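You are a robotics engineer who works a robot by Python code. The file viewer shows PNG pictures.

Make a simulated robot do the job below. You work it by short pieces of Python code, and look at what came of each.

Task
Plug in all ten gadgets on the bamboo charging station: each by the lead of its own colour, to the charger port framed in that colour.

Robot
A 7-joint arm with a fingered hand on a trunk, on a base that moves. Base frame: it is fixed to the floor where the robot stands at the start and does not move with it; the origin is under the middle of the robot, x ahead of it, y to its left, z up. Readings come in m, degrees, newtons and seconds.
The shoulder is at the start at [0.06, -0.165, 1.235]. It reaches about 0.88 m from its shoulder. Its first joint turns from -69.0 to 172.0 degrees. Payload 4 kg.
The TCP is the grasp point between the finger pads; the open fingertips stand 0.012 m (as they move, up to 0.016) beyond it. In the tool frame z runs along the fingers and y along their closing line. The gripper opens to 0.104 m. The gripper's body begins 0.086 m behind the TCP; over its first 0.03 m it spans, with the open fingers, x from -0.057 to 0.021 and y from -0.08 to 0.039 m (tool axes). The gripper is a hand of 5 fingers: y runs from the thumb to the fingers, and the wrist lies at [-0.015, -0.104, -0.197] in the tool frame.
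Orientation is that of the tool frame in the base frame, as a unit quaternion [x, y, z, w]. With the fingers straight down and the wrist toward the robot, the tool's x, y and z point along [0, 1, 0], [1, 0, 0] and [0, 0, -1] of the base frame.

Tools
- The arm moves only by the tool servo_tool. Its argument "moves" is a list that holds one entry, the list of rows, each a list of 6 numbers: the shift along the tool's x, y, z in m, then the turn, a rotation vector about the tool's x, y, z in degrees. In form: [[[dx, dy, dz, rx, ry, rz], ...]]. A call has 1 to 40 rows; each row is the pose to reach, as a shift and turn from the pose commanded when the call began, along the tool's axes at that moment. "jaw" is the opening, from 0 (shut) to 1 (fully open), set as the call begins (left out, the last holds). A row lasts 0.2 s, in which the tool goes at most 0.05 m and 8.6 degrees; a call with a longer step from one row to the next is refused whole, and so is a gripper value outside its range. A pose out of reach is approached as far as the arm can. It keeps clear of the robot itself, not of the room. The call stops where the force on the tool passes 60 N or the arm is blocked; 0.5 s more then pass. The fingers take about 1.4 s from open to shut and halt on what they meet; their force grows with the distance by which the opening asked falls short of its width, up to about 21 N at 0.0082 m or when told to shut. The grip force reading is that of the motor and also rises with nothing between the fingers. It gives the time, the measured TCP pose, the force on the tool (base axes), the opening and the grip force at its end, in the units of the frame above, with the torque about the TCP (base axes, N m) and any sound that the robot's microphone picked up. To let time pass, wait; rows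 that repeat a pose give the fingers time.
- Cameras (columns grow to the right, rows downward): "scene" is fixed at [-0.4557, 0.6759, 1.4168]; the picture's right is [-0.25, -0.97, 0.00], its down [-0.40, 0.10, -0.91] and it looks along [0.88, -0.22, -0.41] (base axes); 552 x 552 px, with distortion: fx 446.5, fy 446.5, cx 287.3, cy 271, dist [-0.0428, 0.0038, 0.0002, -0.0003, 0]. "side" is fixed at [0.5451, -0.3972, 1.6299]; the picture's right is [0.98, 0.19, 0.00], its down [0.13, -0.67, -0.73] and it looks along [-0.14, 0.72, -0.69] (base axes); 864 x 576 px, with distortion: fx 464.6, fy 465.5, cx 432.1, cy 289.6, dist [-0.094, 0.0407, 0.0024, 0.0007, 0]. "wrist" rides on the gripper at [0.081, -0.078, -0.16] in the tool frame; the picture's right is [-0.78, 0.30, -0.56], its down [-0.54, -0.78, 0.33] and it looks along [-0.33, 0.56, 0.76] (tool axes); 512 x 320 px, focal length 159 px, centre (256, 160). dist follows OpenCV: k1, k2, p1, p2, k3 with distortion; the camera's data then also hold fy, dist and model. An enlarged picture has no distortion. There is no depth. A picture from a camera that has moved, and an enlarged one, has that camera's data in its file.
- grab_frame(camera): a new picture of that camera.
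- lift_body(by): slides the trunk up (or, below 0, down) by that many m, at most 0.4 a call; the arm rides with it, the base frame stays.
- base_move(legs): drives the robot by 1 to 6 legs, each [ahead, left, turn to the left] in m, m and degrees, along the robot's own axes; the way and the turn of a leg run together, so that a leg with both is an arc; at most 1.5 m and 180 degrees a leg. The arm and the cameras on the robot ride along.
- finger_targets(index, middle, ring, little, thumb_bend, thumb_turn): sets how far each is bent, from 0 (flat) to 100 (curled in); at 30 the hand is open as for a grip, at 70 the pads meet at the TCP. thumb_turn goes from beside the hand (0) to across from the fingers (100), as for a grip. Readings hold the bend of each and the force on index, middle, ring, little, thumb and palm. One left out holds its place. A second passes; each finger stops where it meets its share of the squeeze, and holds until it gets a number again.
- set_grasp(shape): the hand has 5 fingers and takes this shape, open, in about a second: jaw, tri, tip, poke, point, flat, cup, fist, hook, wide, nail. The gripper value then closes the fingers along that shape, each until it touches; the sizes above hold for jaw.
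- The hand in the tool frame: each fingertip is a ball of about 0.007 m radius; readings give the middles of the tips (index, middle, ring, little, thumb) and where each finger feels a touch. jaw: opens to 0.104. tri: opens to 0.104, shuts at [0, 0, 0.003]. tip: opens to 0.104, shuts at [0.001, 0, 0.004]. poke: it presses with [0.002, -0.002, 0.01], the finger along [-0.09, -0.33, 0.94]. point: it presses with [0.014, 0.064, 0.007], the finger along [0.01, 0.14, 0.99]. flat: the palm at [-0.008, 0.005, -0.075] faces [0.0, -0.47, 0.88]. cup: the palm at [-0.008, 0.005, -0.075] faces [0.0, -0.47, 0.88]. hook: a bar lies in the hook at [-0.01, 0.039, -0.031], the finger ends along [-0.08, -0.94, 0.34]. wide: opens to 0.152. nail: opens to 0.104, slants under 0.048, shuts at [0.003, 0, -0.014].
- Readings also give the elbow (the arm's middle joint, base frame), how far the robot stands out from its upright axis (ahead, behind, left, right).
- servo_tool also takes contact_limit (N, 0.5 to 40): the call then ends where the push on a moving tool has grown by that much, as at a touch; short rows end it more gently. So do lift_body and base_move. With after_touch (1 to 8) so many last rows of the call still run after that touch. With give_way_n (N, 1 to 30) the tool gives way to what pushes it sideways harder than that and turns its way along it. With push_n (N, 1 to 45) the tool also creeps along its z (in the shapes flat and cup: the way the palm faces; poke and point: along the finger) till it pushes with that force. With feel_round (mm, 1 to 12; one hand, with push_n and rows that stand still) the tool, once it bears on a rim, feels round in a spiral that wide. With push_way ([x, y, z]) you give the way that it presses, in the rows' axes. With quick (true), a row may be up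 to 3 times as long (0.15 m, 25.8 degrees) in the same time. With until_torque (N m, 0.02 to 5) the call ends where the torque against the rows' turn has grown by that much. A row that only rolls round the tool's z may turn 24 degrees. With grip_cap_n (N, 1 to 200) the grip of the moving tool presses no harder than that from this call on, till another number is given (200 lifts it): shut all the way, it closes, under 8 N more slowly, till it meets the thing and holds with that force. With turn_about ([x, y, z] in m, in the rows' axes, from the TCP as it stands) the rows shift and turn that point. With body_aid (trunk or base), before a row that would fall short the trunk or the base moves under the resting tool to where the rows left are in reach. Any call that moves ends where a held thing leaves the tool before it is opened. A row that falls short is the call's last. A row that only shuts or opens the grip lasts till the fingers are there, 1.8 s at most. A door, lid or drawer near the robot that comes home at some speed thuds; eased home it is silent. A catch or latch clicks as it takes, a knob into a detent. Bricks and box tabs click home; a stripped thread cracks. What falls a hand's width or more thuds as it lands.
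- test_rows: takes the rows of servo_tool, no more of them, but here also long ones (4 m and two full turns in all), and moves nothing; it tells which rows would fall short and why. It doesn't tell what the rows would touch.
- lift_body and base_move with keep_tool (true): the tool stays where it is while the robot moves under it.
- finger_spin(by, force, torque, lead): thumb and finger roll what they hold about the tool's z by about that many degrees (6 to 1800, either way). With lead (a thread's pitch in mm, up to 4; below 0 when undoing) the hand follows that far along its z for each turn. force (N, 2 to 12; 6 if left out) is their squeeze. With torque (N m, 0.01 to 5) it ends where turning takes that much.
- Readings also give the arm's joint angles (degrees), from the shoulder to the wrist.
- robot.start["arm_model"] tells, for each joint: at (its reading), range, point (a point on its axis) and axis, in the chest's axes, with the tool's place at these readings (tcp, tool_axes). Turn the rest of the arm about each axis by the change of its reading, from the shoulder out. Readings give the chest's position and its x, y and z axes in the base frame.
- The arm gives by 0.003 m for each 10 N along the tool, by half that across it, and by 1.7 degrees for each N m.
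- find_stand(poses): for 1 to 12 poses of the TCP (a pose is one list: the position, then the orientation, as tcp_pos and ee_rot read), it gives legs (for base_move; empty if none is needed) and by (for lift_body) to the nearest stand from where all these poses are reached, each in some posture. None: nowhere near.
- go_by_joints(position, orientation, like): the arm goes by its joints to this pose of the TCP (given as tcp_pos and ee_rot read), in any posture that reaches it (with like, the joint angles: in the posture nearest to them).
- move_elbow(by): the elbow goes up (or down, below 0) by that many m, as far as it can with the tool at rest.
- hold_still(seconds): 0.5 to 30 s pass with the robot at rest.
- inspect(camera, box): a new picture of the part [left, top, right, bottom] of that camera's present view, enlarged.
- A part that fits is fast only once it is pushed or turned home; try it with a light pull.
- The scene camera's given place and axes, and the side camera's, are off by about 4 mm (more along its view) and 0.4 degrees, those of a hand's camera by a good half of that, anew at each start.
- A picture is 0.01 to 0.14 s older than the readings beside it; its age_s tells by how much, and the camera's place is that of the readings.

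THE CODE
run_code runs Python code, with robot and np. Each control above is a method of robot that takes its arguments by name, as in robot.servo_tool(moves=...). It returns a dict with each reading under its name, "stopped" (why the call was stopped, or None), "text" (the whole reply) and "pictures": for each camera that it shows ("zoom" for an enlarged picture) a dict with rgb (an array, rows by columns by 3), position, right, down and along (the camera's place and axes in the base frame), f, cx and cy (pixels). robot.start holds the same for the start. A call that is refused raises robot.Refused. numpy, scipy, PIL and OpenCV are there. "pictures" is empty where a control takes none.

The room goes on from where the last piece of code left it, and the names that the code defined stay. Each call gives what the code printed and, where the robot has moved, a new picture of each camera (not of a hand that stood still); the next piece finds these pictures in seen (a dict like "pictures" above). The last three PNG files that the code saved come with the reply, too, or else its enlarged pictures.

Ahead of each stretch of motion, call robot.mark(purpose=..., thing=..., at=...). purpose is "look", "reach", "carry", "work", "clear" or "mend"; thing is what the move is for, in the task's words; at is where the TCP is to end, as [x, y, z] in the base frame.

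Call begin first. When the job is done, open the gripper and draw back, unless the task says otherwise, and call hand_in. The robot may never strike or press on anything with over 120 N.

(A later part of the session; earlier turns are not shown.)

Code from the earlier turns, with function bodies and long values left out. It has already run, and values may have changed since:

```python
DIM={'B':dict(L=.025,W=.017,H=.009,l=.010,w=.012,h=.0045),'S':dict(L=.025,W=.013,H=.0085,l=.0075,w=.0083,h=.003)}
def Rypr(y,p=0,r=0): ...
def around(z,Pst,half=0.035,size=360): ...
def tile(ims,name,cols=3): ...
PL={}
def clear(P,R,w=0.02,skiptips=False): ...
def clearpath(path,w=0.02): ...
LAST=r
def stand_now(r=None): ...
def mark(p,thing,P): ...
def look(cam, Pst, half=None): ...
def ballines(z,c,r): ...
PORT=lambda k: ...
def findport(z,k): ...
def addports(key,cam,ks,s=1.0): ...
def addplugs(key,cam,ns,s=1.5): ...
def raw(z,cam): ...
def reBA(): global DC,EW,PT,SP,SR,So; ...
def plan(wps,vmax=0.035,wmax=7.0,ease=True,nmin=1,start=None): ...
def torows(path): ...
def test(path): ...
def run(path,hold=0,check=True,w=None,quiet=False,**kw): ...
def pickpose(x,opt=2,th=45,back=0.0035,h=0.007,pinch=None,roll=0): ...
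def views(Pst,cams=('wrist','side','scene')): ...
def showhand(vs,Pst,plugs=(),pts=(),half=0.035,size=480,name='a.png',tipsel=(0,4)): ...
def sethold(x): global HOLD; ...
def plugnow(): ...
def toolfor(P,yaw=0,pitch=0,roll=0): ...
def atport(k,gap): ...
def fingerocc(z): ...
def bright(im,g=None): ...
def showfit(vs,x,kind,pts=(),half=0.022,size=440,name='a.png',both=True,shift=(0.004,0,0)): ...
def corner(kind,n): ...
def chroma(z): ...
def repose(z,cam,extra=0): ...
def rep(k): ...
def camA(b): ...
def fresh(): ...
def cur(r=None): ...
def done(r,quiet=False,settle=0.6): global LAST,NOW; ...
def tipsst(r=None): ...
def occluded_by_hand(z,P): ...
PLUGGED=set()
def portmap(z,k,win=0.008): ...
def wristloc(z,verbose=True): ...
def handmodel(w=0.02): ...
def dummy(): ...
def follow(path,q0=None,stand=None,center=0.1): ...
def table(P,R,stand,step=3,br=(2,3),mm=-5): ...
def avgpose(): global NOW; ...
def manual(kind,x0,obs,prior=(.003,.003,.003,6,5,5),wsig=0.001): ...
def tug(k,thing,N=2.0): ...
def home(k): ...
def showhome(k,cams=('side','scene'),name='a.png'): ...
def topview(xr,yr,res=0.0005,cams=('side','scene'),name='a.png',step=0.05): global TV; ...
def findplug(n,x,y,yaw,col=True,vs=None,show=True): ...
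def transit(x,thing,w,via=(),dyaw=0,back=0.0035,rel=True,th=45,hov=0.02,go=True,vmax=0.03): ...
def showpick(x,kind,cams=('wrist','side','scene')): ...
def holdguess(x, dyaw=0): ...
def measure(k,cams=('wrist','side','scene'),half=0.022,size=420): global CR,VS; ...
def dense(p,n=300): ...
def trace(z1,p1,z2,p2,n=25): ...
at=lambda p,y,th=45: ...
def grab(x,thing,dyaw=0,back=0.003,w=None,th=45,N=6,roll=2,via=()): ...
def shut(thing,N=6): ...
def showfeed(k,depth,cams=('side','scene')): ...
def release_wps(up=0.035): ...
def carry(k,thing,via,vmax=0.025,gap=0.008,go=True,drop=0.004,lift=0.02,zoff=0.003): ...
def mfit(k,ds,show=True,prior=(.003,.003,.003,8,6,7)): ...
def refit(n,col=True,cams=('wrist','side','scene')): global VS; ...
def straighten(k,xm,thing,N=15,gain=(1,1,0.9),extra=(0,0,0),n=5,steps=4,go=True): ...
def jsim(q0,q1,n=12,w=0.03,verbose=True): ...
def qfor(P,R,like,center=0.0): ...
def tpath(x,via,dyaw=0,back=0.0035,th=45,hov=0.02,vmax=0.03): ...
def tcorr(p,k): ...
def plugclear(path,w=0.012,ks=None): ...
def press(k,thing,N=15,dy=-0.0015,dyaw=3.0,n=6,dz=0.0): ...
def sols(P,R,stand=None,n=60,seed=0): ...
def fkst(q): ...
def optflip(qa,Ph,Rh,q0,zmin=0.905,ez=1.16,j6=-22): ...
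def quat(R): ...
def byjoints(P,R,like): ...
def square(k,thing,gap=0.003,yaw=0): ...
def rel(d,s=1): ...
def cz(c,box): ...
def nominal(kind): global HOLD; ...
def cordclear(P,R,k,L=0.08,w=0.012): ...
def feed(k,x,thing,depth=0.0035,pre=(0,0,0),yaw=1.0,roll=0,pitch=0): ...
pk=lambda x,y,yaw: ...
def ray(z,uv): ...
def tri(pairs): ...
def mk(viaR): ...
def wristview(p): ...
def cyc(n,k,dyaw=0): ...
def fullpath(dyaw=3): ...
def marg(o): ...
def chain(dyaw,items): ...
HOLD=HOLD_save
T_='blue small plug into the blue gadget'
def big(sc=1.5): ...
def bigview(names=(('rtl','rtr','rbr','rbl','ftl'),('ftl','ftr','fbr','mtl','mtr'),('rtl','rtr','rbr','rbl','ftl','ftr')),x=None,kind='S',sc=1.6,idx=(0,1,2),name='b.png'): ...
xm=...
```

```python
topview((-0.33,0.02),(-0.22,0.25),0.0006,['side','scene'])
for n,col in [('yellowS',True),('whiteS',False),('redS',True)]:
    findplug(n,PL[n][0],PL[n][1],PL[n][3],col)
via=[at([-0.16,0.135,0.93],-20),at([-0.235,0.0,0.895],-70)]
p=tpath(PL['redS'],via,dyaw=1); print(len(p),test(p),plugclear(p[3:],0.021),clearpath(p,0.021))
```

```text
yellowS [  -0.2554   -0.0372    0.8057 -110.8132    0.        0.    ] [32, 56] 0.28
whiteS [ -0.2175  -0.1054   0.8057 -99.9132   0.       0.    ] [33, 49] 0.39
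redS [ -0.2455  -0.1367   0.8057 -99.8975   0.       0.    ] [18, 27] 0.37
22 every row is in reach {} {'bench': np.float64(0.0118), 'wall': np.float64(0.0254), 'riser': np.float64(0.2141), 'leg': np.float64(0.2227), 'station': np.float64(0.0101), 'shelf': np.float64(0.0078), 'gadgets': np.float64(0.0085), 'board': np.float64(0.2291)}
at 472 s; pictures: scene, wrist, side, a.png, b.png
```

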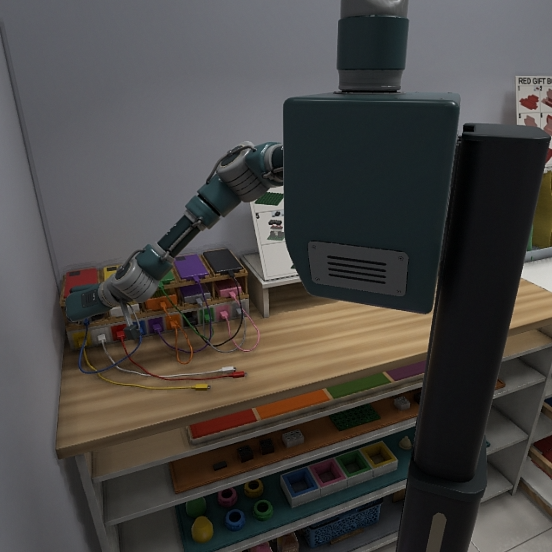

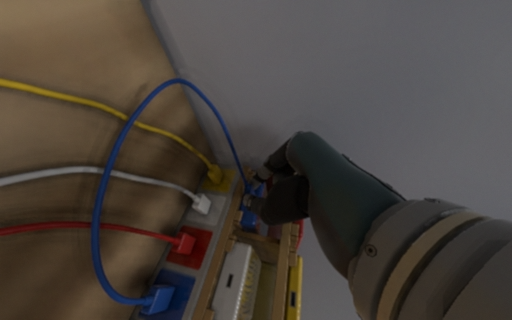

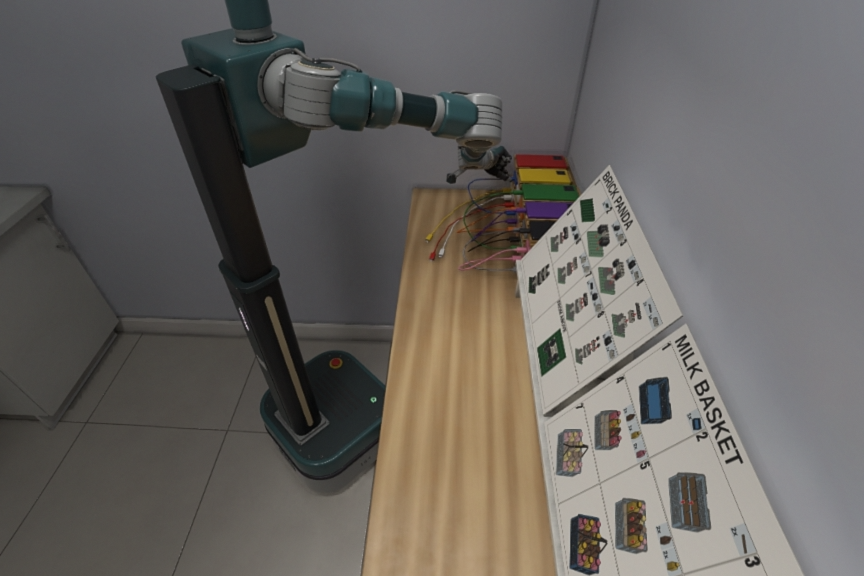

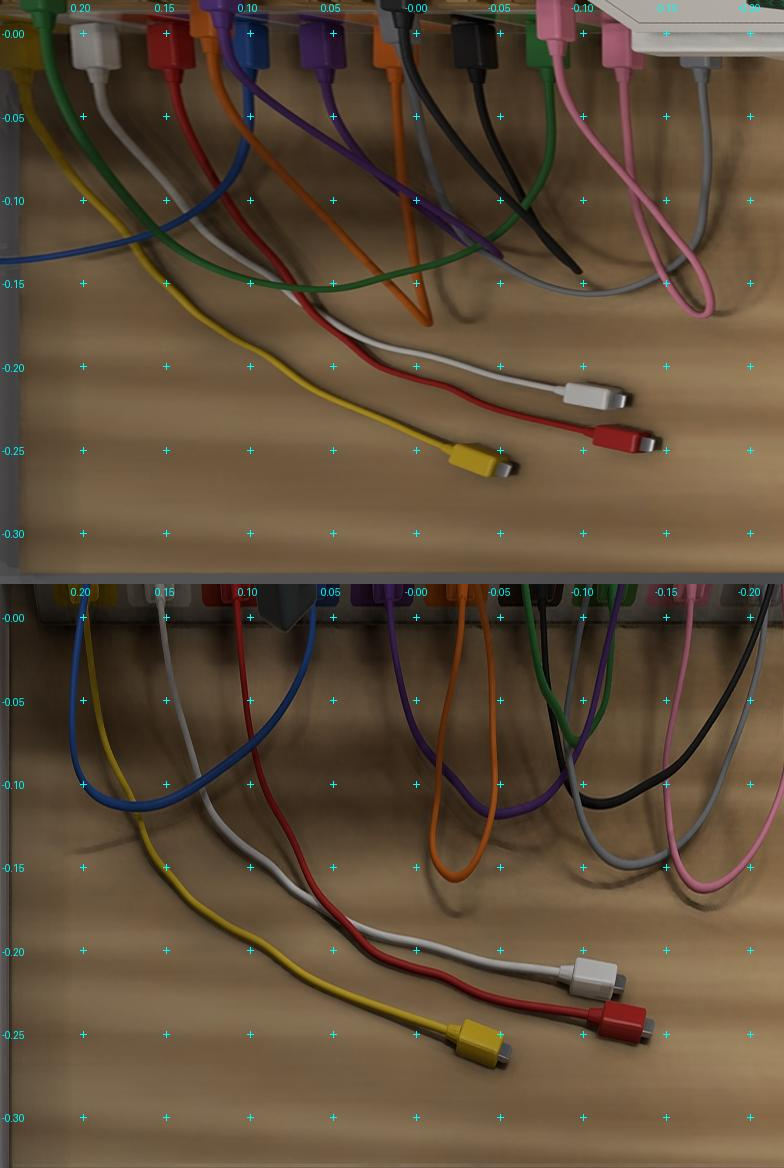

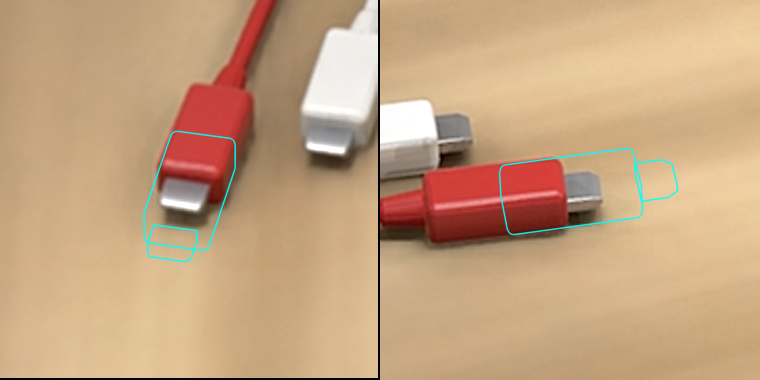

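```python
findplug('redS',-0.243,-0.122,-100,True); findplug('redS',*PL['redS'][[0,1,3]],True)
r=PL['redS']; w_=PL['whiteS']; Rr=Rypr(r[3]); print('white in red frame',((w_[:3]-r[:3])@Rr*1000).round(1),w_[3]-r[3])
print(handmodel(0.021).round(4))
```

```text
redS [  -0.2429   -0.1229    0.8057 -102.1154    0.        0.    ] [33, 53] 0.26
redS [  -0.2429   -0.123     0.8057 -102.1472    0.        0.    ] [33, 53] 0.25
white in red frame [-22.5  21.2   0. ] 2.2340410918657057
[[ 0.012   0.029  -0.083   0.01  ]
 [ 0.0105  0.0306 -0.0708  0.0098]
 [ 0.009   0.0323 -0.0585  0.0095]
 [ 0.0075  0.0339 -0.0462  0.0092]
 [ 0.006   0.0355 -0.034   0.009 ]
 [ 0.006   0.0355 -0.034   0.009 ]
 [ 0.0045  0.03   -0.021   0.0085]
 [ 0.003   0.0246 -0.008   0.008 ]
 [ 0.003   0.0246 -0.008   0.008 ]
 [ 0.002   0.021  -0.0015  0.0075]
 [ 0.001   0.0175  0.005   0.007 ]
 [-0.009   0.031  -0.083   0.01  ]
 [-0.009   0.0322 -0.0698  0.0098]
 [-0.009   0.0335 -0.0565  0.0095]
 [-0.009   0.0347 -0.0432  0.0092]
 [-0.009   0.036  -0.03    0.009 ]
 [-0.009   0.036  -0.03    0.009 ]
 [-0.0085  0.023  -0.028   0.0085]
 [-0.008   0.01   -0.026   0.008 ]
 [-0.008   0.01   -0.026   0.008 ]
 [-0.008   0.003  -0.034   0.0075]
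 [-0.008  -0.004  -0.042   0.007 ]
 [-0.03    0.031  -0.08    0.01  ]
 [-0.0295  0.0302 -0.0685  0.0098]
 [-0.029   0.0295 -0.057   0.0095]
 [-0.0285  0.0288 -0.0455  0.0092]
 [-0.028   0.028  -0.034   0.009 ]
 [-0.028   0.028  -0.034   0.009 ]
 [-0.027   0.0165 -0.0335  0.0085]
 [-0.026   0.005  -0.033   0.008 ]
 [-0.026   0.005  -0.033   0.008 ]
 [-0.0255 -0.0015 -0.0415  0.0075]
 [-0.025  -0.008  -0.05    0.007 ]
 [-0.048   0.021  -0.081   0.01  ]
 [-0.0475  0.0211 -0.0715  0.0098]
 [-0.047   0.0212 -0.062   0.0095]
 [-0.0465  0.0214 -0.0525  0.0092]
 [-0.046   0.0215 -0.043   0.009 ]
 [-0.046   0.0215 -0.043   0.009 ]
 [-0.0435  0.0132 -0.0405  0.0085]
 [-0.041   0.005  -0.038   0.008 ]
 [-0.041   0.005  -0.038   0.008 ]
 [-0.0385 -0.0025 -0.0465  0.0075]
 [-0.036  -0.01   -0.055   0.007 ]
 [ 0.     -0.04   -0.085   0.018 ]
 [ 0.     -0.0408 -0.0675  0.015 ]
 [ 0.     -0.0417 -0.05    0.012 ]
 [ 0.     -0.0417 -0.05    0.011 ]
 [ 0.     -0.0377 -0.038   0.0103]
 [ 0.     -0.0337 -0.026   0.0097]
 [ 0.     -0.0297 -0.014   0.009 ]
 [ 0.     -0.0297 -0.014   0.009 ]
 [ 0.     -0.0236 -0.005   0.008 ]
 [ 0.     -0.0175  0.004   0.007 ]
 [ 0.003   0.014  -0.092   0.018 ]
 [ 0.003  -0.0023 -0.098   0.0187]
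 [ 0.003  -0.0187 -0.104   0.0193]
 [ 0.003  -0.035  -0.11    0.02  ]
 [-0.018   0.014  -0.092   0.018 ]
 [-0.018  -0.0023 -0.098   0.0187]
 [-0.018  -0.0187 -0.104   0.0193]
 [-0.018  -0.035  -0.11    0.02  ]
 [-0.038   0.014  -0.092   0.018 ]
 [-0.038  -0.0023 -0.098   0.0187]
 [-0.038  -0.0187 -0.104   0.0193]
 [-0.038  -0.035  -0.11    0.02  ]
 [-0.0149 -0.0532 -0.1294  0.038 ]
 [-0.0149 -0.0667 -0.1474  0.0415]
 [-0.0149 -0.0803 -0.1653  0.045 ]
 [-0.0149 -0.1044 -0.1973  0.058 ]
 [ 0.0844 -0.085  -0.172   0.024 ]]
at 472 s; pictures: b.png
```

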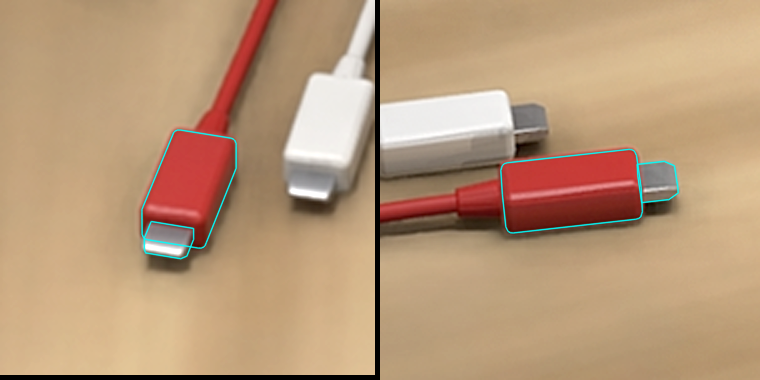

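```python
def dense(w):
    H=handmodel(w); out=[]
    for a,b in ((8,10),(5,7),(52,54),(48,51)):
        out+= [H[a]*(1-t)+H[b]*t for t in np.linspace(0,1,12)]
    return np.array(out)
def loosclear(P,R,w,x,kind='S'):
    H=dense(w); d=DIM[kind]; c=((H[:,:3]@R.T+P)-x[:3])@Rypr(*x[3:]); m=[]
    for lo,hi in (([-d['L']/2,-d['W']/2,-d['H']/2],[d['L']/2,d['W']/2,d['H']/2]),([d['L']/2,-d['w']/2,-d['h']/2],[d['L']/2+d['l'],d['w']/2,d['h']/2]),([-d['L']/2-0.009,-.003,-.003],[-d['L']/2,.003,.003])):
        m.append((np.linalg.norm(np.maximum(np.maximum(np.array(lo)-c,c-np.array(hi)),0),axis=1)-H[:,3]).min())
    return min(m)
print(handmodel(0.021)[[48,51,52,54]])
for lon in (0.009,0.007,0.005,0.003,0.0,-0.0035):
    row=[]
    for lat in (0,-0.002,-0.004,-0.006,-0.008,-0.010,-0.012):
        xx=r.copy(); xx[:3]+=Rr[:,1]*lat
        P,R=pickpose(xx,h=0.0062,back=-lon,roll=2); row.append(round(loosclear(P,R,0.021,w_)*1000,1))
    print(lon,row)
```

```text
[[ 0.     -0.0377 -0.038   0.0103]
 [ 0.     -0.0297 -0.014   0.009 ]
 [ 0.     -0.0236 -0.005   0.008 ]
 [ 0.003   0.014  -0.092   0.018 ]]
0.009 [np.float64(-0.3), np.float64(-0.3), np.float64(-0.4), np.float64(-0.4), np.float64(-0.2), np.float64(0.3), np.float64(1.2)]
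0.007 [np.float64(-1.4), np.float64(-1.4), np.float64(-1.4), np.float64(-1.5), np.float64(-1.0), np.float64(-0.2), np.float64(0.2)]
0.005 [np.float64(-2.5), np.float64(-2.5), np.float64(-2.6), np.float64(-2.4), np.float64(-1.7), np.float64(-1.1), np.float64(-0.8)]
0.003 [np.float64(-3.6), np.float64(-3.6), np.float64(-3.6), np.float64(-3.1), np.float64(-2.2), np.float64(-2.3), np.float64(-1.9)]
0.0 [np.float64(-5.2), np.float64(-5.2), np.float64(-4.8), np.float64(-3.8), np.float64(-3.9), np.float64(-3.6), np.float64(-2.7)]
-0.0035 [np.float64(-6.8), np.float64(-6.3), np.float64(-5.7), np.float64(-5.8), np.float64(-5.4), np.float64(-4.3), np.float64(-2.9)]
at 472 s; pictures: none, as the robot has not moved
```

```python
def dense(w):
    H=handmodel(w); out=[]
    for a,b in ((8,10),(5,7),(51,53),(47,50)):
        out+= [H[a]*(1-t)+H[b]*t for t in np.linspace(0,1,12)]
    return np.array(out)
def rpose(lon,lat,h,dyaw=0):
    xx=r.copy(); xx[:3]+=Rr[:,1]*lat; xx[3]+=dyaw
    return pickpose(xx,h=h,back=-lon,roll=2)
for h in (0.0062,0.0115,0.0125):
  print('h',h)
  for lon in (0.005,0.003,0.001,-0.001,-0.0035):
    print('  ',lon,[float(round(loosclear(*rpose(lon,lat,h),0.021,w_)*1000,1)) for lat in (-0.003,-0.006,-0.010,-0.014,-0.017,-0.020,-0.024)], 'red',float(round(loosclear(*rpose(lon,-0.003,h),0.021,r)*1000,1)))
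P,R=rpose(0.003,-0.003,0.012); H=handmodel(0.021); print(((H[[10,53],:3]@R.T+P-r[:3])@Rr*1000).round(1))
```

```text
h 0.0062
   0.005 [-2.5, -2.4, -1.1, -0.2, 1.4, 3.4, 6.5] red 2.4
   0.003 [-3.6, -3.1, -2.3, -0.9, 1.0, 3.3, 6.5] red 2.4
   0.001 [-4.7, -3.4, -3.2, -1.4, 0.8, 3.2, 6.4] red 2.4
   -0.001 [-5.4, -4.4, -3.9, -1.5, 0.7, 3.1, 6.4] red 2.4
   -0.0035 [-5.7, -5.8, -4.3, -1.6, 0.6, 3.0, 6.3] red 2.4
h 0.0115
   0.005 [1.9, 2.3, 3.3, 4.1, 5.4, 7.2, 9.9] red 2.7
   0.003 [0.8, 1.5, 2.3, 3.4, 4.9, 6.8, 9.7] red 2.7
   0.001 [-0.1, 0.9, 1.4, 2.9, 4.6, 6.5, 9.6] red 2.7
   -0.001 [-0.9, 0.0, 0.6, 2.5, 4.4, 6.5, 9.5] red 2.7
   -0.0035 [-1.5, -1.3, -0.1, 2.3, 4.4, 6.4, 9.4] red 2.7
h 0.0125
   0.005 [2.7, 3.2, 4.1, 5.0, 6.2, 8.0, 10.6] red 3.0
   0.003 [1.7, 2.4, 3.2, 4.3, 5.7, 7.5, 10.4] red 3.0
   0.001 [0.8, 1.8, 2.3, 3.7, 5.4, 7.3, 10.2] red 3.0
   -0.001 [-0.0, 0.8, 1.5, 3.3, 5.2, 7.2, 10.1] red 3.0
   -0.0035 [-0.6, -0.4, 0.8, 3.1, 5.1, 7.1, 10.0] red 3.0
[[  3.6  15.5   6.8]
 [  3.6 -19.5   7. ]]
at 472 s; pictures: none, as the robot has not moved
```

```python
T_='red small plug'
xx=r.copy(); xx[:3]+=Rr[:,1]*-0.003
via=[at([-0.16,0.135,0.93],-20),at([-0.24,0.01,0.895],-68)]
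transit(xx,T_,0.021,via=via,dyaw=0,back=-0.007,hov=0.025)
xf=refit('redS')
print(((tipsst()[[0,4]]-r[:3])@Rr*1000).round(1))
```

```text
23 {'bench': 0.0168, 'wall': 0.0243, 'riser': 0.2157, 'leg': 0.225, 'station': 0.0545, 'shelf': 0.0349, 'gadgets': 0.0367, 'board': 0.2311}
t 478.2 | P [-0.2482 -0.1261  0.8304] (settled [-0.4 -1.1  1.9] ) F [ 0.4  0.  -0.2] w 0.0213 grip 0.1 q [  68   20 -125   90   70 -106  128] elb [-0.18 -0.17  1.19]
    off mm [-3.2 -2.8  1.3] deg [-0.   0.1  0.2]
redS [  -0.2429   -0.123     0.8057 -102.1472    0.        0.    ] -> [  -0.2443   -0.1214    0.8057 -101.5674    0.        0.    ] [77, 13, 1] 0.19
[[  6.   14.1  21.1]
 [  5.4 -22.8  22. ]]
at 478 s; pictures: scene, wrist, side, a.png
```

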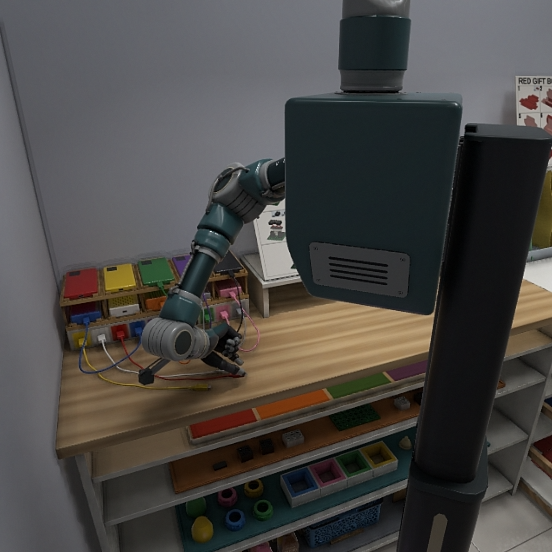

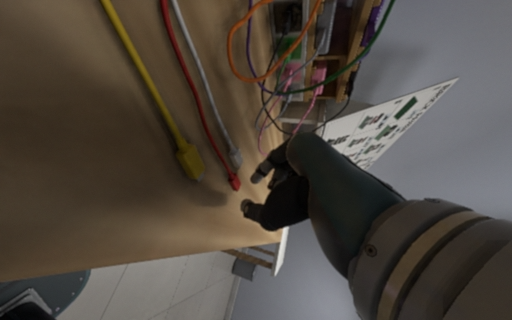

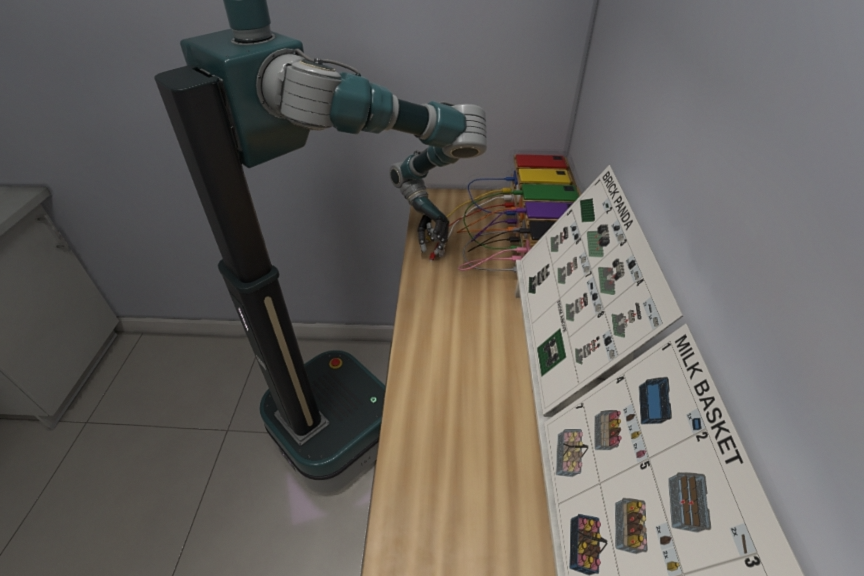

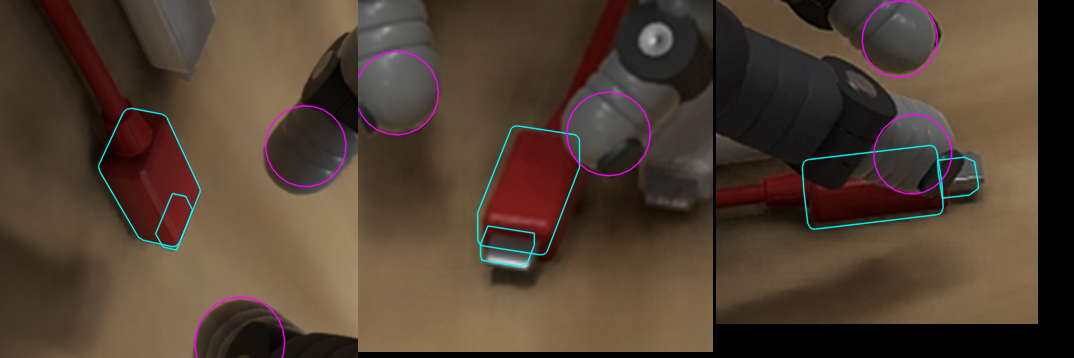

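```python
wps=[rpose(0.0035,-0.0035,0.0135),rpose(0.002,-0.007,0.0115),rpose(-0.0015,-0.016,0.0112),rpose(-0.003,-0.027,0.0112)]
path=plan(wps,vmax=0.007,wmax=5); print(len(path))
mark('reach',T_,path[-1][0]); run(path,hold=1); avgpose()
print(((tipsst()[[0,4]]-r[:3])@Rr*1000).round(1),LAST['finger forces'])
PL['redS']=r.copy(); PL['redS'][:3]+=Rr[:,1]*-0.02; PL['redS'][3]-=4
xf=refit('redS')
```

```text
7
t 479.8 | P [-0.2673 -0.112   0.8177] (settled [-0.3 -1.3  0.4] ) F [-0.1 -0.1  0.9] w 0.0213 grip 0.0 q [  65   16 -124   85   70 -107  130] elb [-0.19 -0.15  1.18]
    off mm [0.1 0.4 2.4] deg [-0.2 -0.2  0.1]
[[ -3.9  -7.5   9.9]
 [ -4.5 -44.4   9.3]] [0.6, 0.0, 0.0, 0.0, 0.1, 0.0]
redS [  -0.2625   -0.1188    0.8057 -106.1472    0.        0.    ] -> [  -0.2604   -0.1157    0.8057 -104.6011    0.        0.    ] [56, 22, 15] 0.72
at 480 s; pictures: scene, wrist, side, a.png
```

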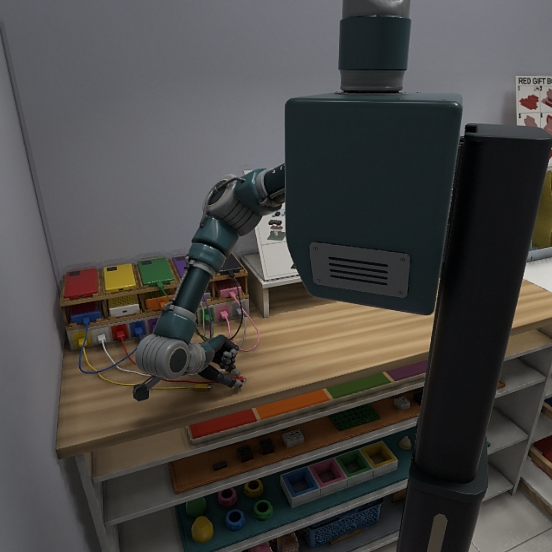

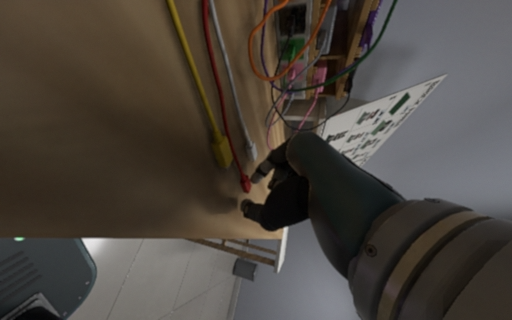

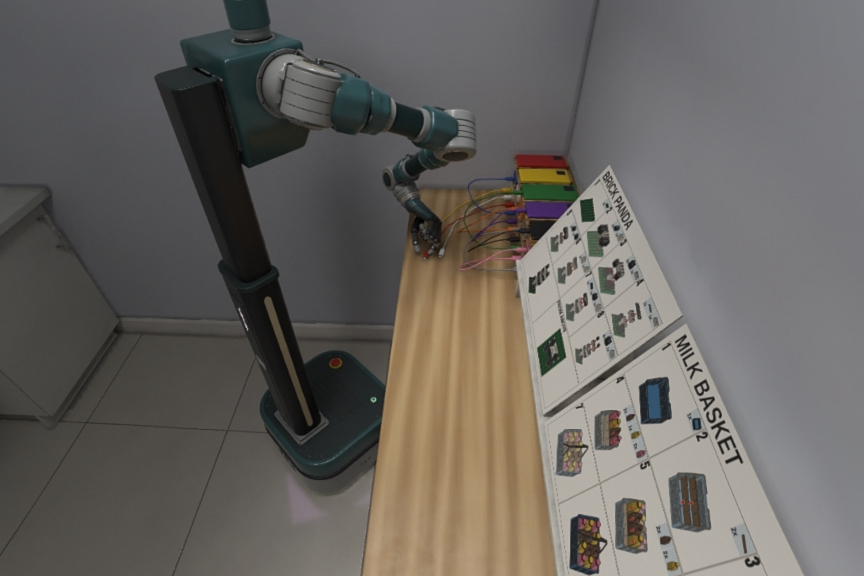

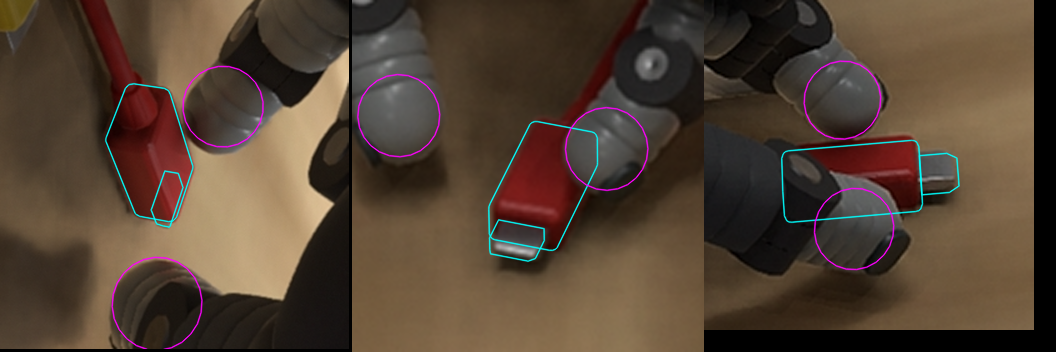

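```python
PL['redS']=xf; xf=refit('redS'); x=xf.copy(); x[0]+=0.0005
l=Rypr(x[3])
for lat in (0,-0.001,-0.002):
    xx=x.copy(); xx[:3]+=l[:,1]*lat; print(lat,round(loosclear(*pickpose(xx,h=0.0062,back=0.0035,roll=2),0.022,w_)*1000,1))
```

```text
redS [  -0.2604   -0.1157    0.8057 -104.6011    0.        0.    ] -> [  -0.2604   -0.1157    0.8057 -104.523     0.        0.    ] [56, 22, 15] 0.7
0 0.8
-0.001 1.6
-0.002 2.3
at 480 s; pictures: a.png
```

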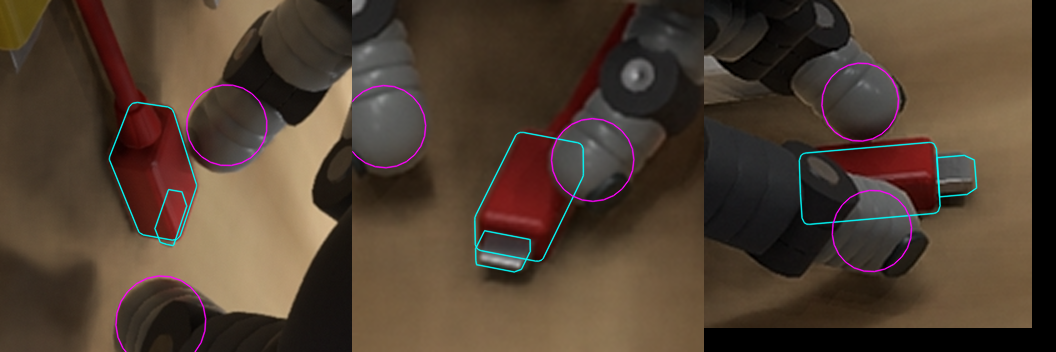

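```python
xx=x.copy(); xx[:3]+=l[:,1]*-0.001
grab(xx,T_,back=0.0035,dyaw=0.5)
T=tipsst()[[0,4]]; print('tips in plug frame mm',(((T-x[:3])@l)*1000).round(1),np.round(LAST['joint angles']))
xg=refit('redS')
```

```text
near: [-0.2  0.6  0.4] F [-0.2  1.   2.5]
    mean force: [0.16, 0.35, 3.99]
down: [-0.   0.7  0.4] F [0.2 0.9 5.7] tips z [0.8092 0.8099] ff [0.1, 0.0, 0.0, 0.0, 5.8, 0.0]
tips in plug frame mm [[ -4.   18.2   3.5]
 [ -4.3 -18.1   4.2]] [  64.   16. -123.   82.   70. -106.  128.]
redS [  -0.2604   -0.1157    0.8057 -104.6011    0.        0.    ] -> [  -0.2603   -0.1152    0.8057 -101.6954    0.        0.    ] [38, 15, 24] 0.83
at 482 s; pictures: scene, wrist, side, a.png
```

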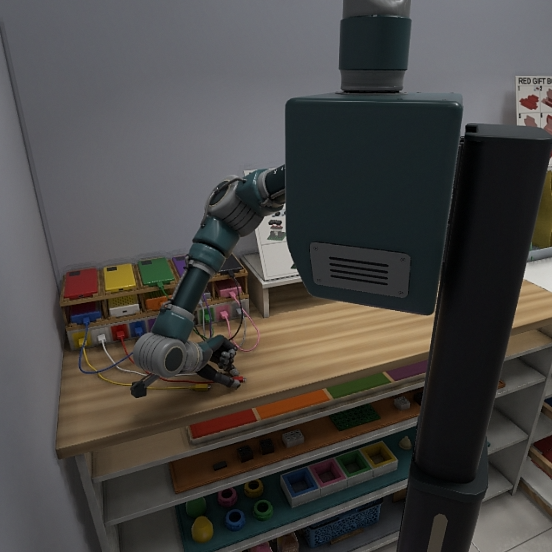

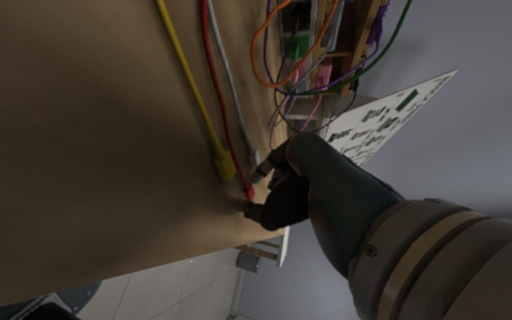

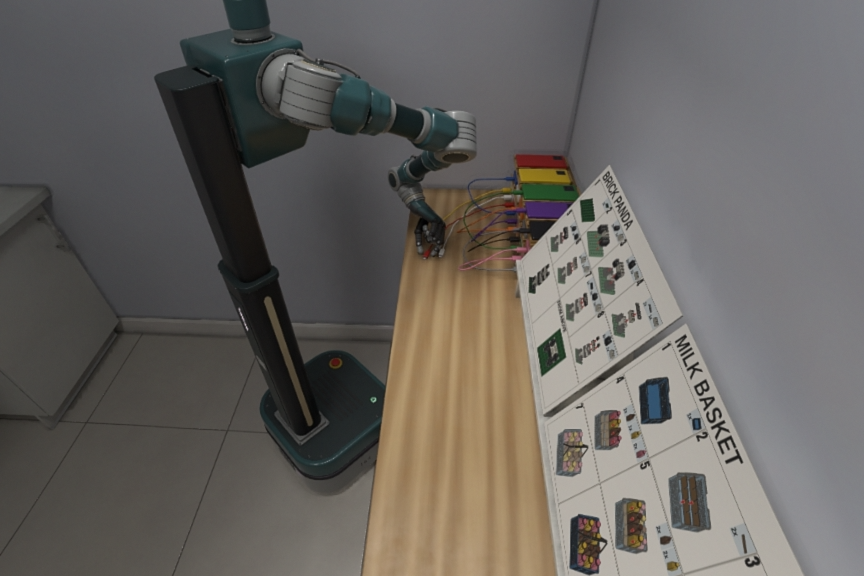

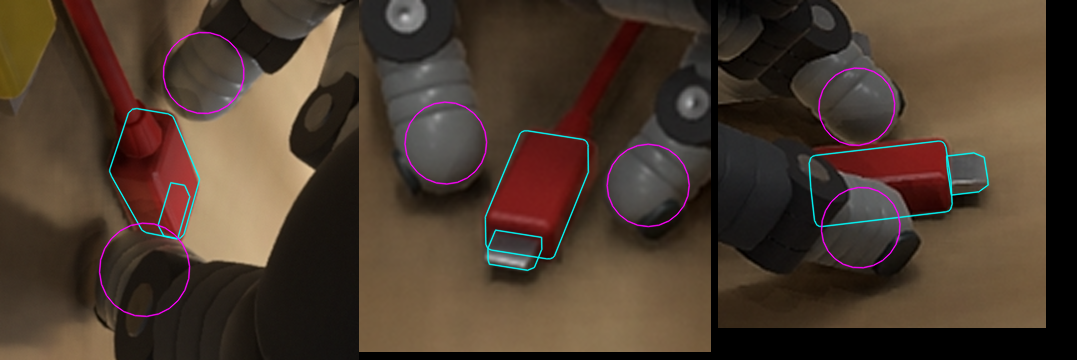

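```python
shut(T_); print(holdguess(x)); print(LAST['fingertips'][0],LAST['fingertips'][4])
T_='red small plug into the red gadget'
viaR=[([-0.255,-0.075,0.875],-92),([-0.24,0.045,0.925],-57),([-0.15,0.14,0.955],-19),([-0.08,0.175,0.952],-3)]
p=carry('Gred',T_,viaR,vmax=0.022,go=False); print(plugclear(p))
measure('Gred',size=340)
```

```text
mean force: [1.57, -0.15, 6.48]
shut: grip 21.4 ff [26.3, 0.1, 0.0, 0.0, 21.2, 0.0] tips z [0.8068 0.8101] apart 0.0205 F [ 1.7 -0.2  4.2]
[  -0.2577   -0.1163    0.8057 -104.3721    0.        0.    ]
[0.0018, 0.0105, 0.0044] [-0.0028, -0.0094, 0.0032]
24 {'wall': 0.0238, 'shelf': 0.0206, 'gadgets': 0.0231} home clear 0.0029
every row is in reach
(array([  71.,   16., -124.,   91.,   71., -110.,  128.]), True, array([-0.18, -0.14,  1.21]))
(array([  78.,   10., -127.,   93.,   69., -110.,  119.]), True, array([-0.2 , -0.1 ,  1.24]))
(array([  83.,    3., -129.,   93.,   63., -106.,  108.]), True, array([-0.22, -0.07,  1.27]))
(array([  88.,    1., -132.,   95.,   53.,  -99.,   96.]), True, array([-0.22, -0.06,  1.3 ]))
(array([  94.,    6., -135.,   97.,   41.,  -84.,   84.]), True, array([-0.2 , -0.08,  1.33]))
(array([  96.,   13., -138.,   94.,   27.,  -66.,   75.]), True, array([-0.18, -0.11,  1.34]))
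(array([  95.,   20., -139.,   87.,   16.,  -48.,   69.]), True, array([-0.15, -0.15,  1.34]))
(array([  92.,   23., -137.,   80.,   13.,  -40.,   65.]), True, array([-0.15, -0.16,  1.32]))
{}
   expected [  -0.2577   -0.1163    0.8057 -104.3721    0.        0.    ] port [0.0036 0.18   0.9433] offsets [0, 364, 728] grip 21.4
at 484 s; pictures: scene, wrist, side, a.png
```

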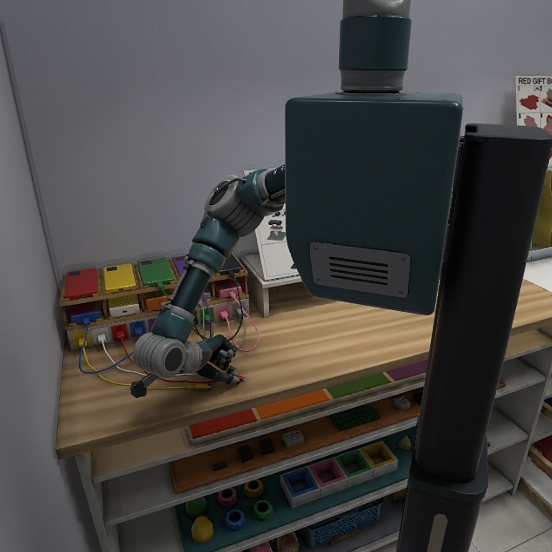

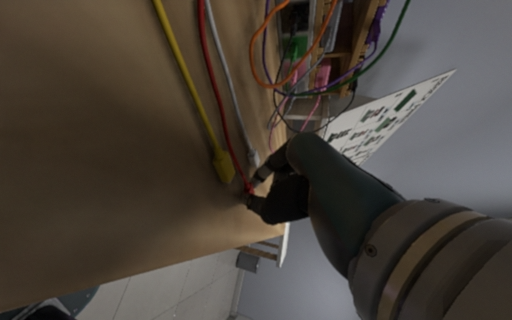

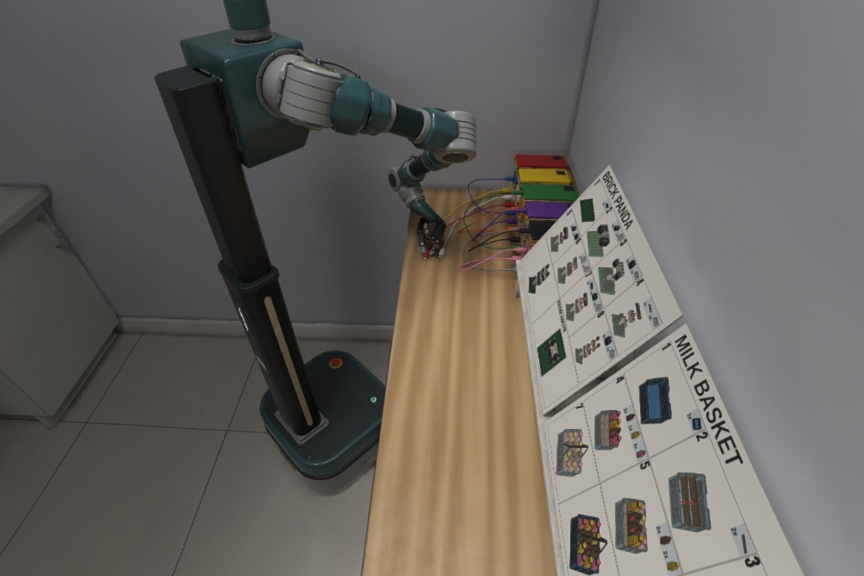

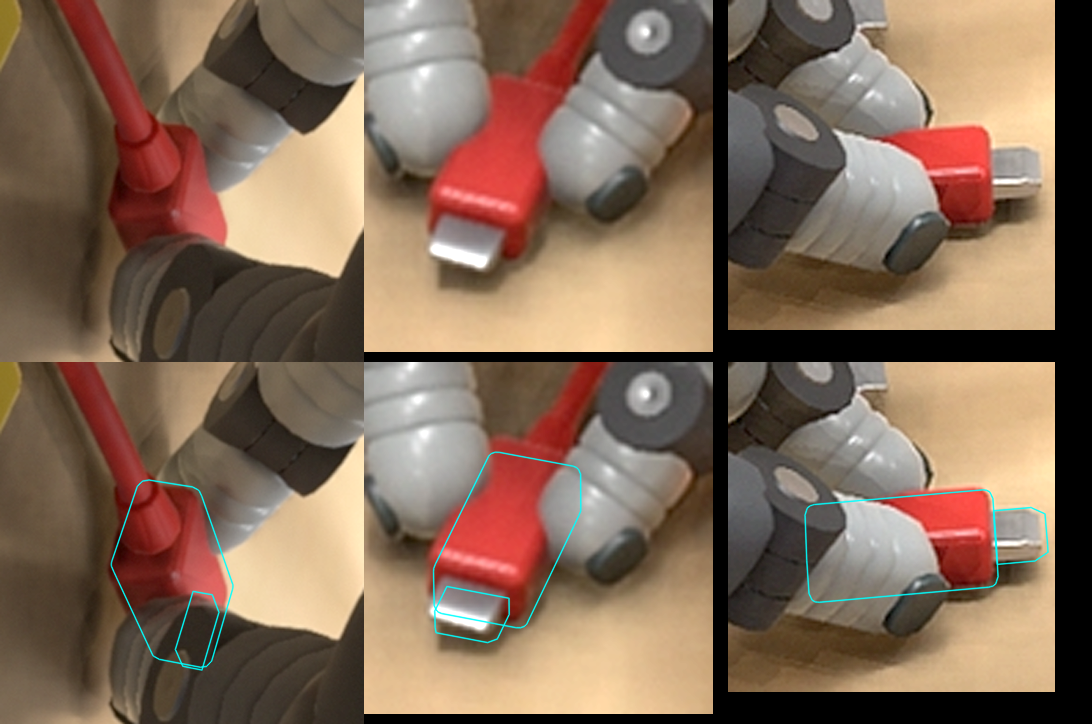

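```python
carry('Gred',T_,viaR,vmax=0.022)
print(LAST['finger forces'],LAST['fingertips'][0],LAST['fingertips'][4])
measure('Gred'); bigview(sc=1.5)
```

```text
24 {'wall': 0.0238, 'shelf': 0.0206, 'gadgets': 0.0231} home clear 0.0029
t 489.4 | P [-0.0315  0.1815  0.9488] (settled [-0.2  0.9  0.7] ) F [-0.  -0.1 -0.1] w 0.0047 grip 9.2 q [  84   28 -122   80   12  -43   52] elb [-0.14 -0.19  1.28]
    off mm [-1.6  2.2 -2.6] deg [ 0.2  0.3 -0.1]
[11.0, 0.1, 0.0, 0.0, 11.1, 0.0] [0.0015, 0.0096, 0.005] [0.0003, -0.0121, 0.0022]
   expected [-0.0252  0.1818  0.9433 -0.061   0.2642  0.102 ] port [0.0036 0.18   0.9433] offsets [0, 424, 848] grip 9.2
0 rtl (228, 92); 0 rtr (197, 193); 0 rbr (129, 181); 0 rbl (163, 82); 0 ftl (267, 202); 
1 ftl (287, 154); 1 ftr (296, 206); 1 fbr (288, 266); 1 mtl (355, 191); 1 mtr (360, 222); 
2 rtl (144, 260); 2 rtr (264, 241); 2 rbr (277, 301); 2 rbl (158, 321); 2 ftl (150, 161); 2 ftr (268, 142);
at 489 s; pictures: scene, wrist, side, a.png, b.png
```

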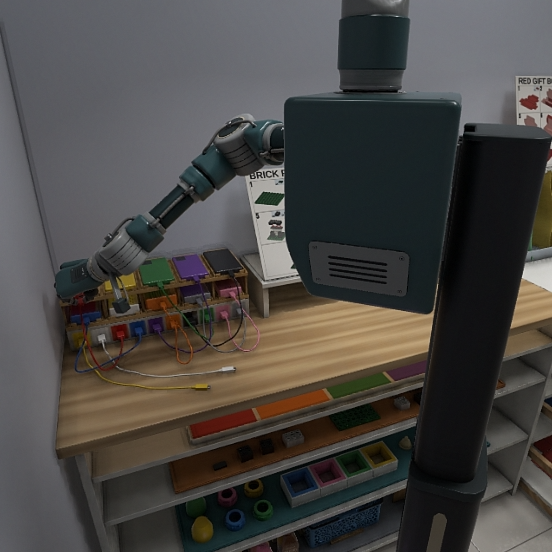

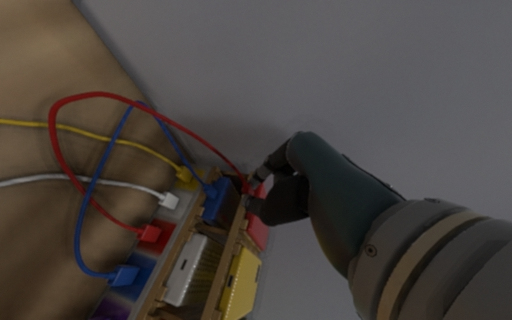

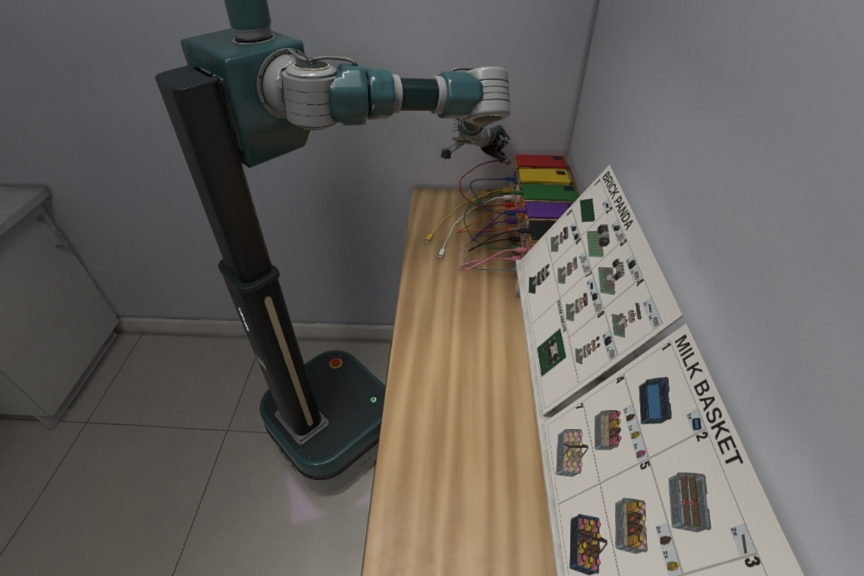

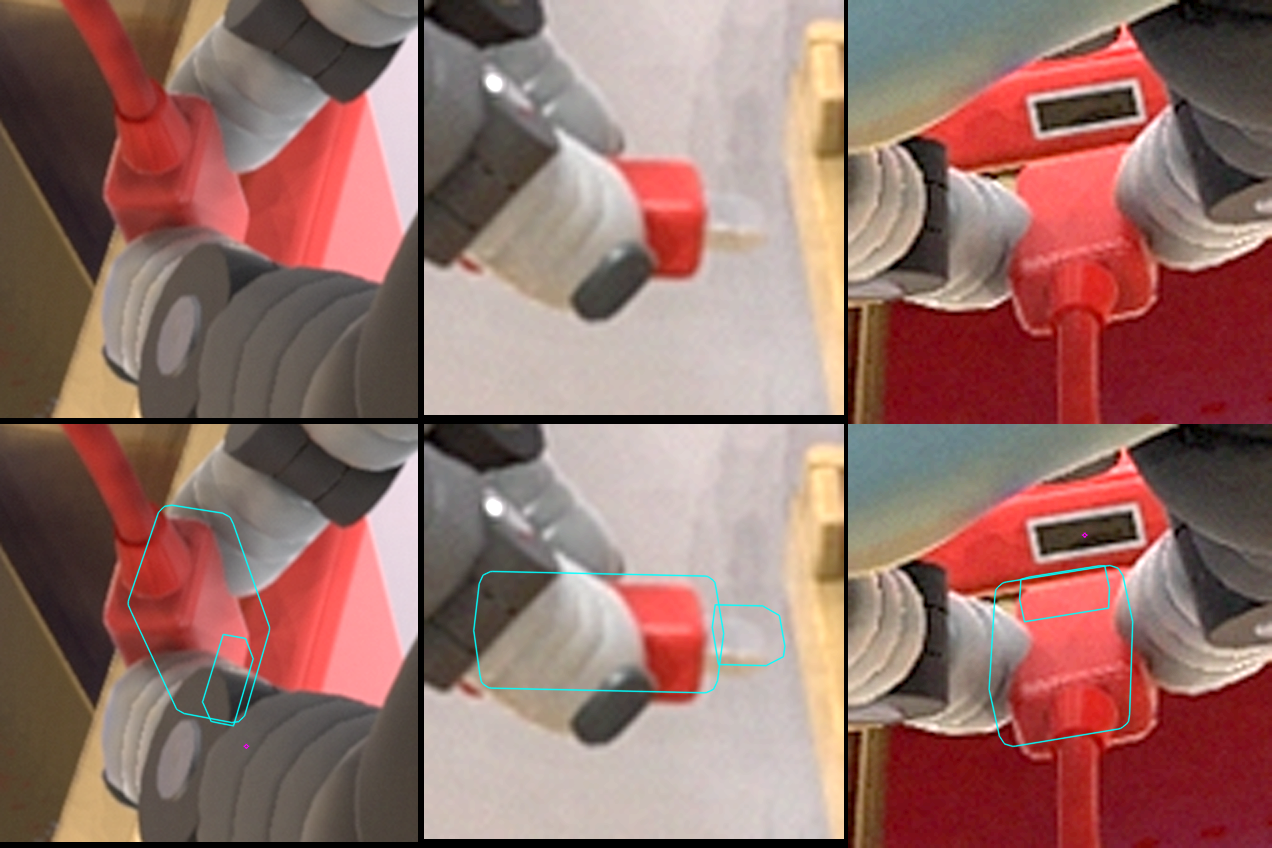

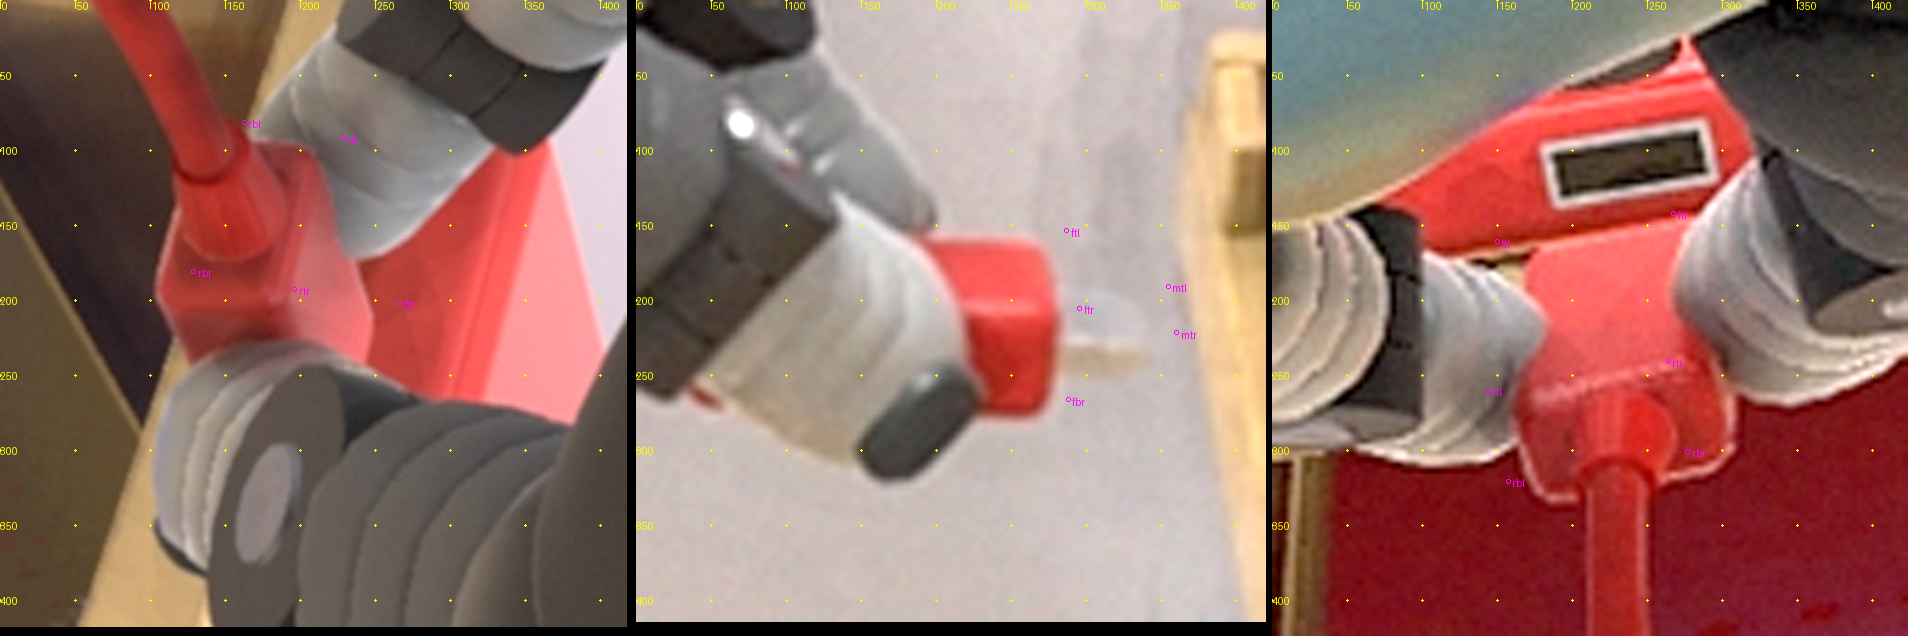

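```python
xm=mfit('Gred',[dict(rtl=(208,103),rtr=(175,205),rbr=(109,193),ftl=(245,212)),dict(ftl=(271,167),ftr=(278,210),fbr=(271,272),mtl=(338,203),mtr=(343,235)),dict(rtl=(166,268),rtr=(291,245),rbr=(302,307),rbl=(176,329),ftl=(173,172))],prior=(.003,.003,.003,10,6,10))
H0=HOLD; sethold(xm); print({a:round(float(v),4) for a,v in clear(*toolfor(home('Gred')[:3],0,0,2),0.006).items()}); T=tipsst()[[0,4]]; print('tips in plug frame',(((T-xm[:3])@Rypr(*xm[3:]))*1000).round(1)); HOLD=H0
z=look('scene',PORT('Gred')+[0,-0.04,-0.005]); z2=look('side',PORT('Gred')+[0,-0.04,-0.005])
tile([bright(around(z,PORT('Gred')+[0,-0.05,-0.01],0.07,600)['rgb']),bright(around(z2,PORT('Gred')+[0,-0.05,-0.01],0.07,600)['rgb'])],'b.png',2)
```

```text
res [-0.5 -0.4  0.4 -0.  -0.4  0.4  0.8 -0.  -0.6 -0.4  0.2  1.8 -0.1  1.7 -0.3  0.  -0.  -0.9  0.  -0.1 -1.8  0.1 -0.6 -0.5  1.8 -0.3 -0.6 -1. ] wrist shift [ 0.1 -0.4 -0.9]
   fit [-0.0272  0.1797  0.9432  0.0648  0.4612 -1.3832] tip vs port [-11.5  -0.3  -0.3]
{'bench': 0.1368, 'wall': 0.0238, 'riser': 0.3225, 'leg': 0.3339, 'station': 0.0675, 'shelf': 0.0036, 'gadgets': 0.0063, 'board': 0.3187}
tips in plug frame [[ -1.7  11.1   1.3]
 [ -2.9 -10.7   2.7]]
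at 489 s; pictures: a.png, b.png
```

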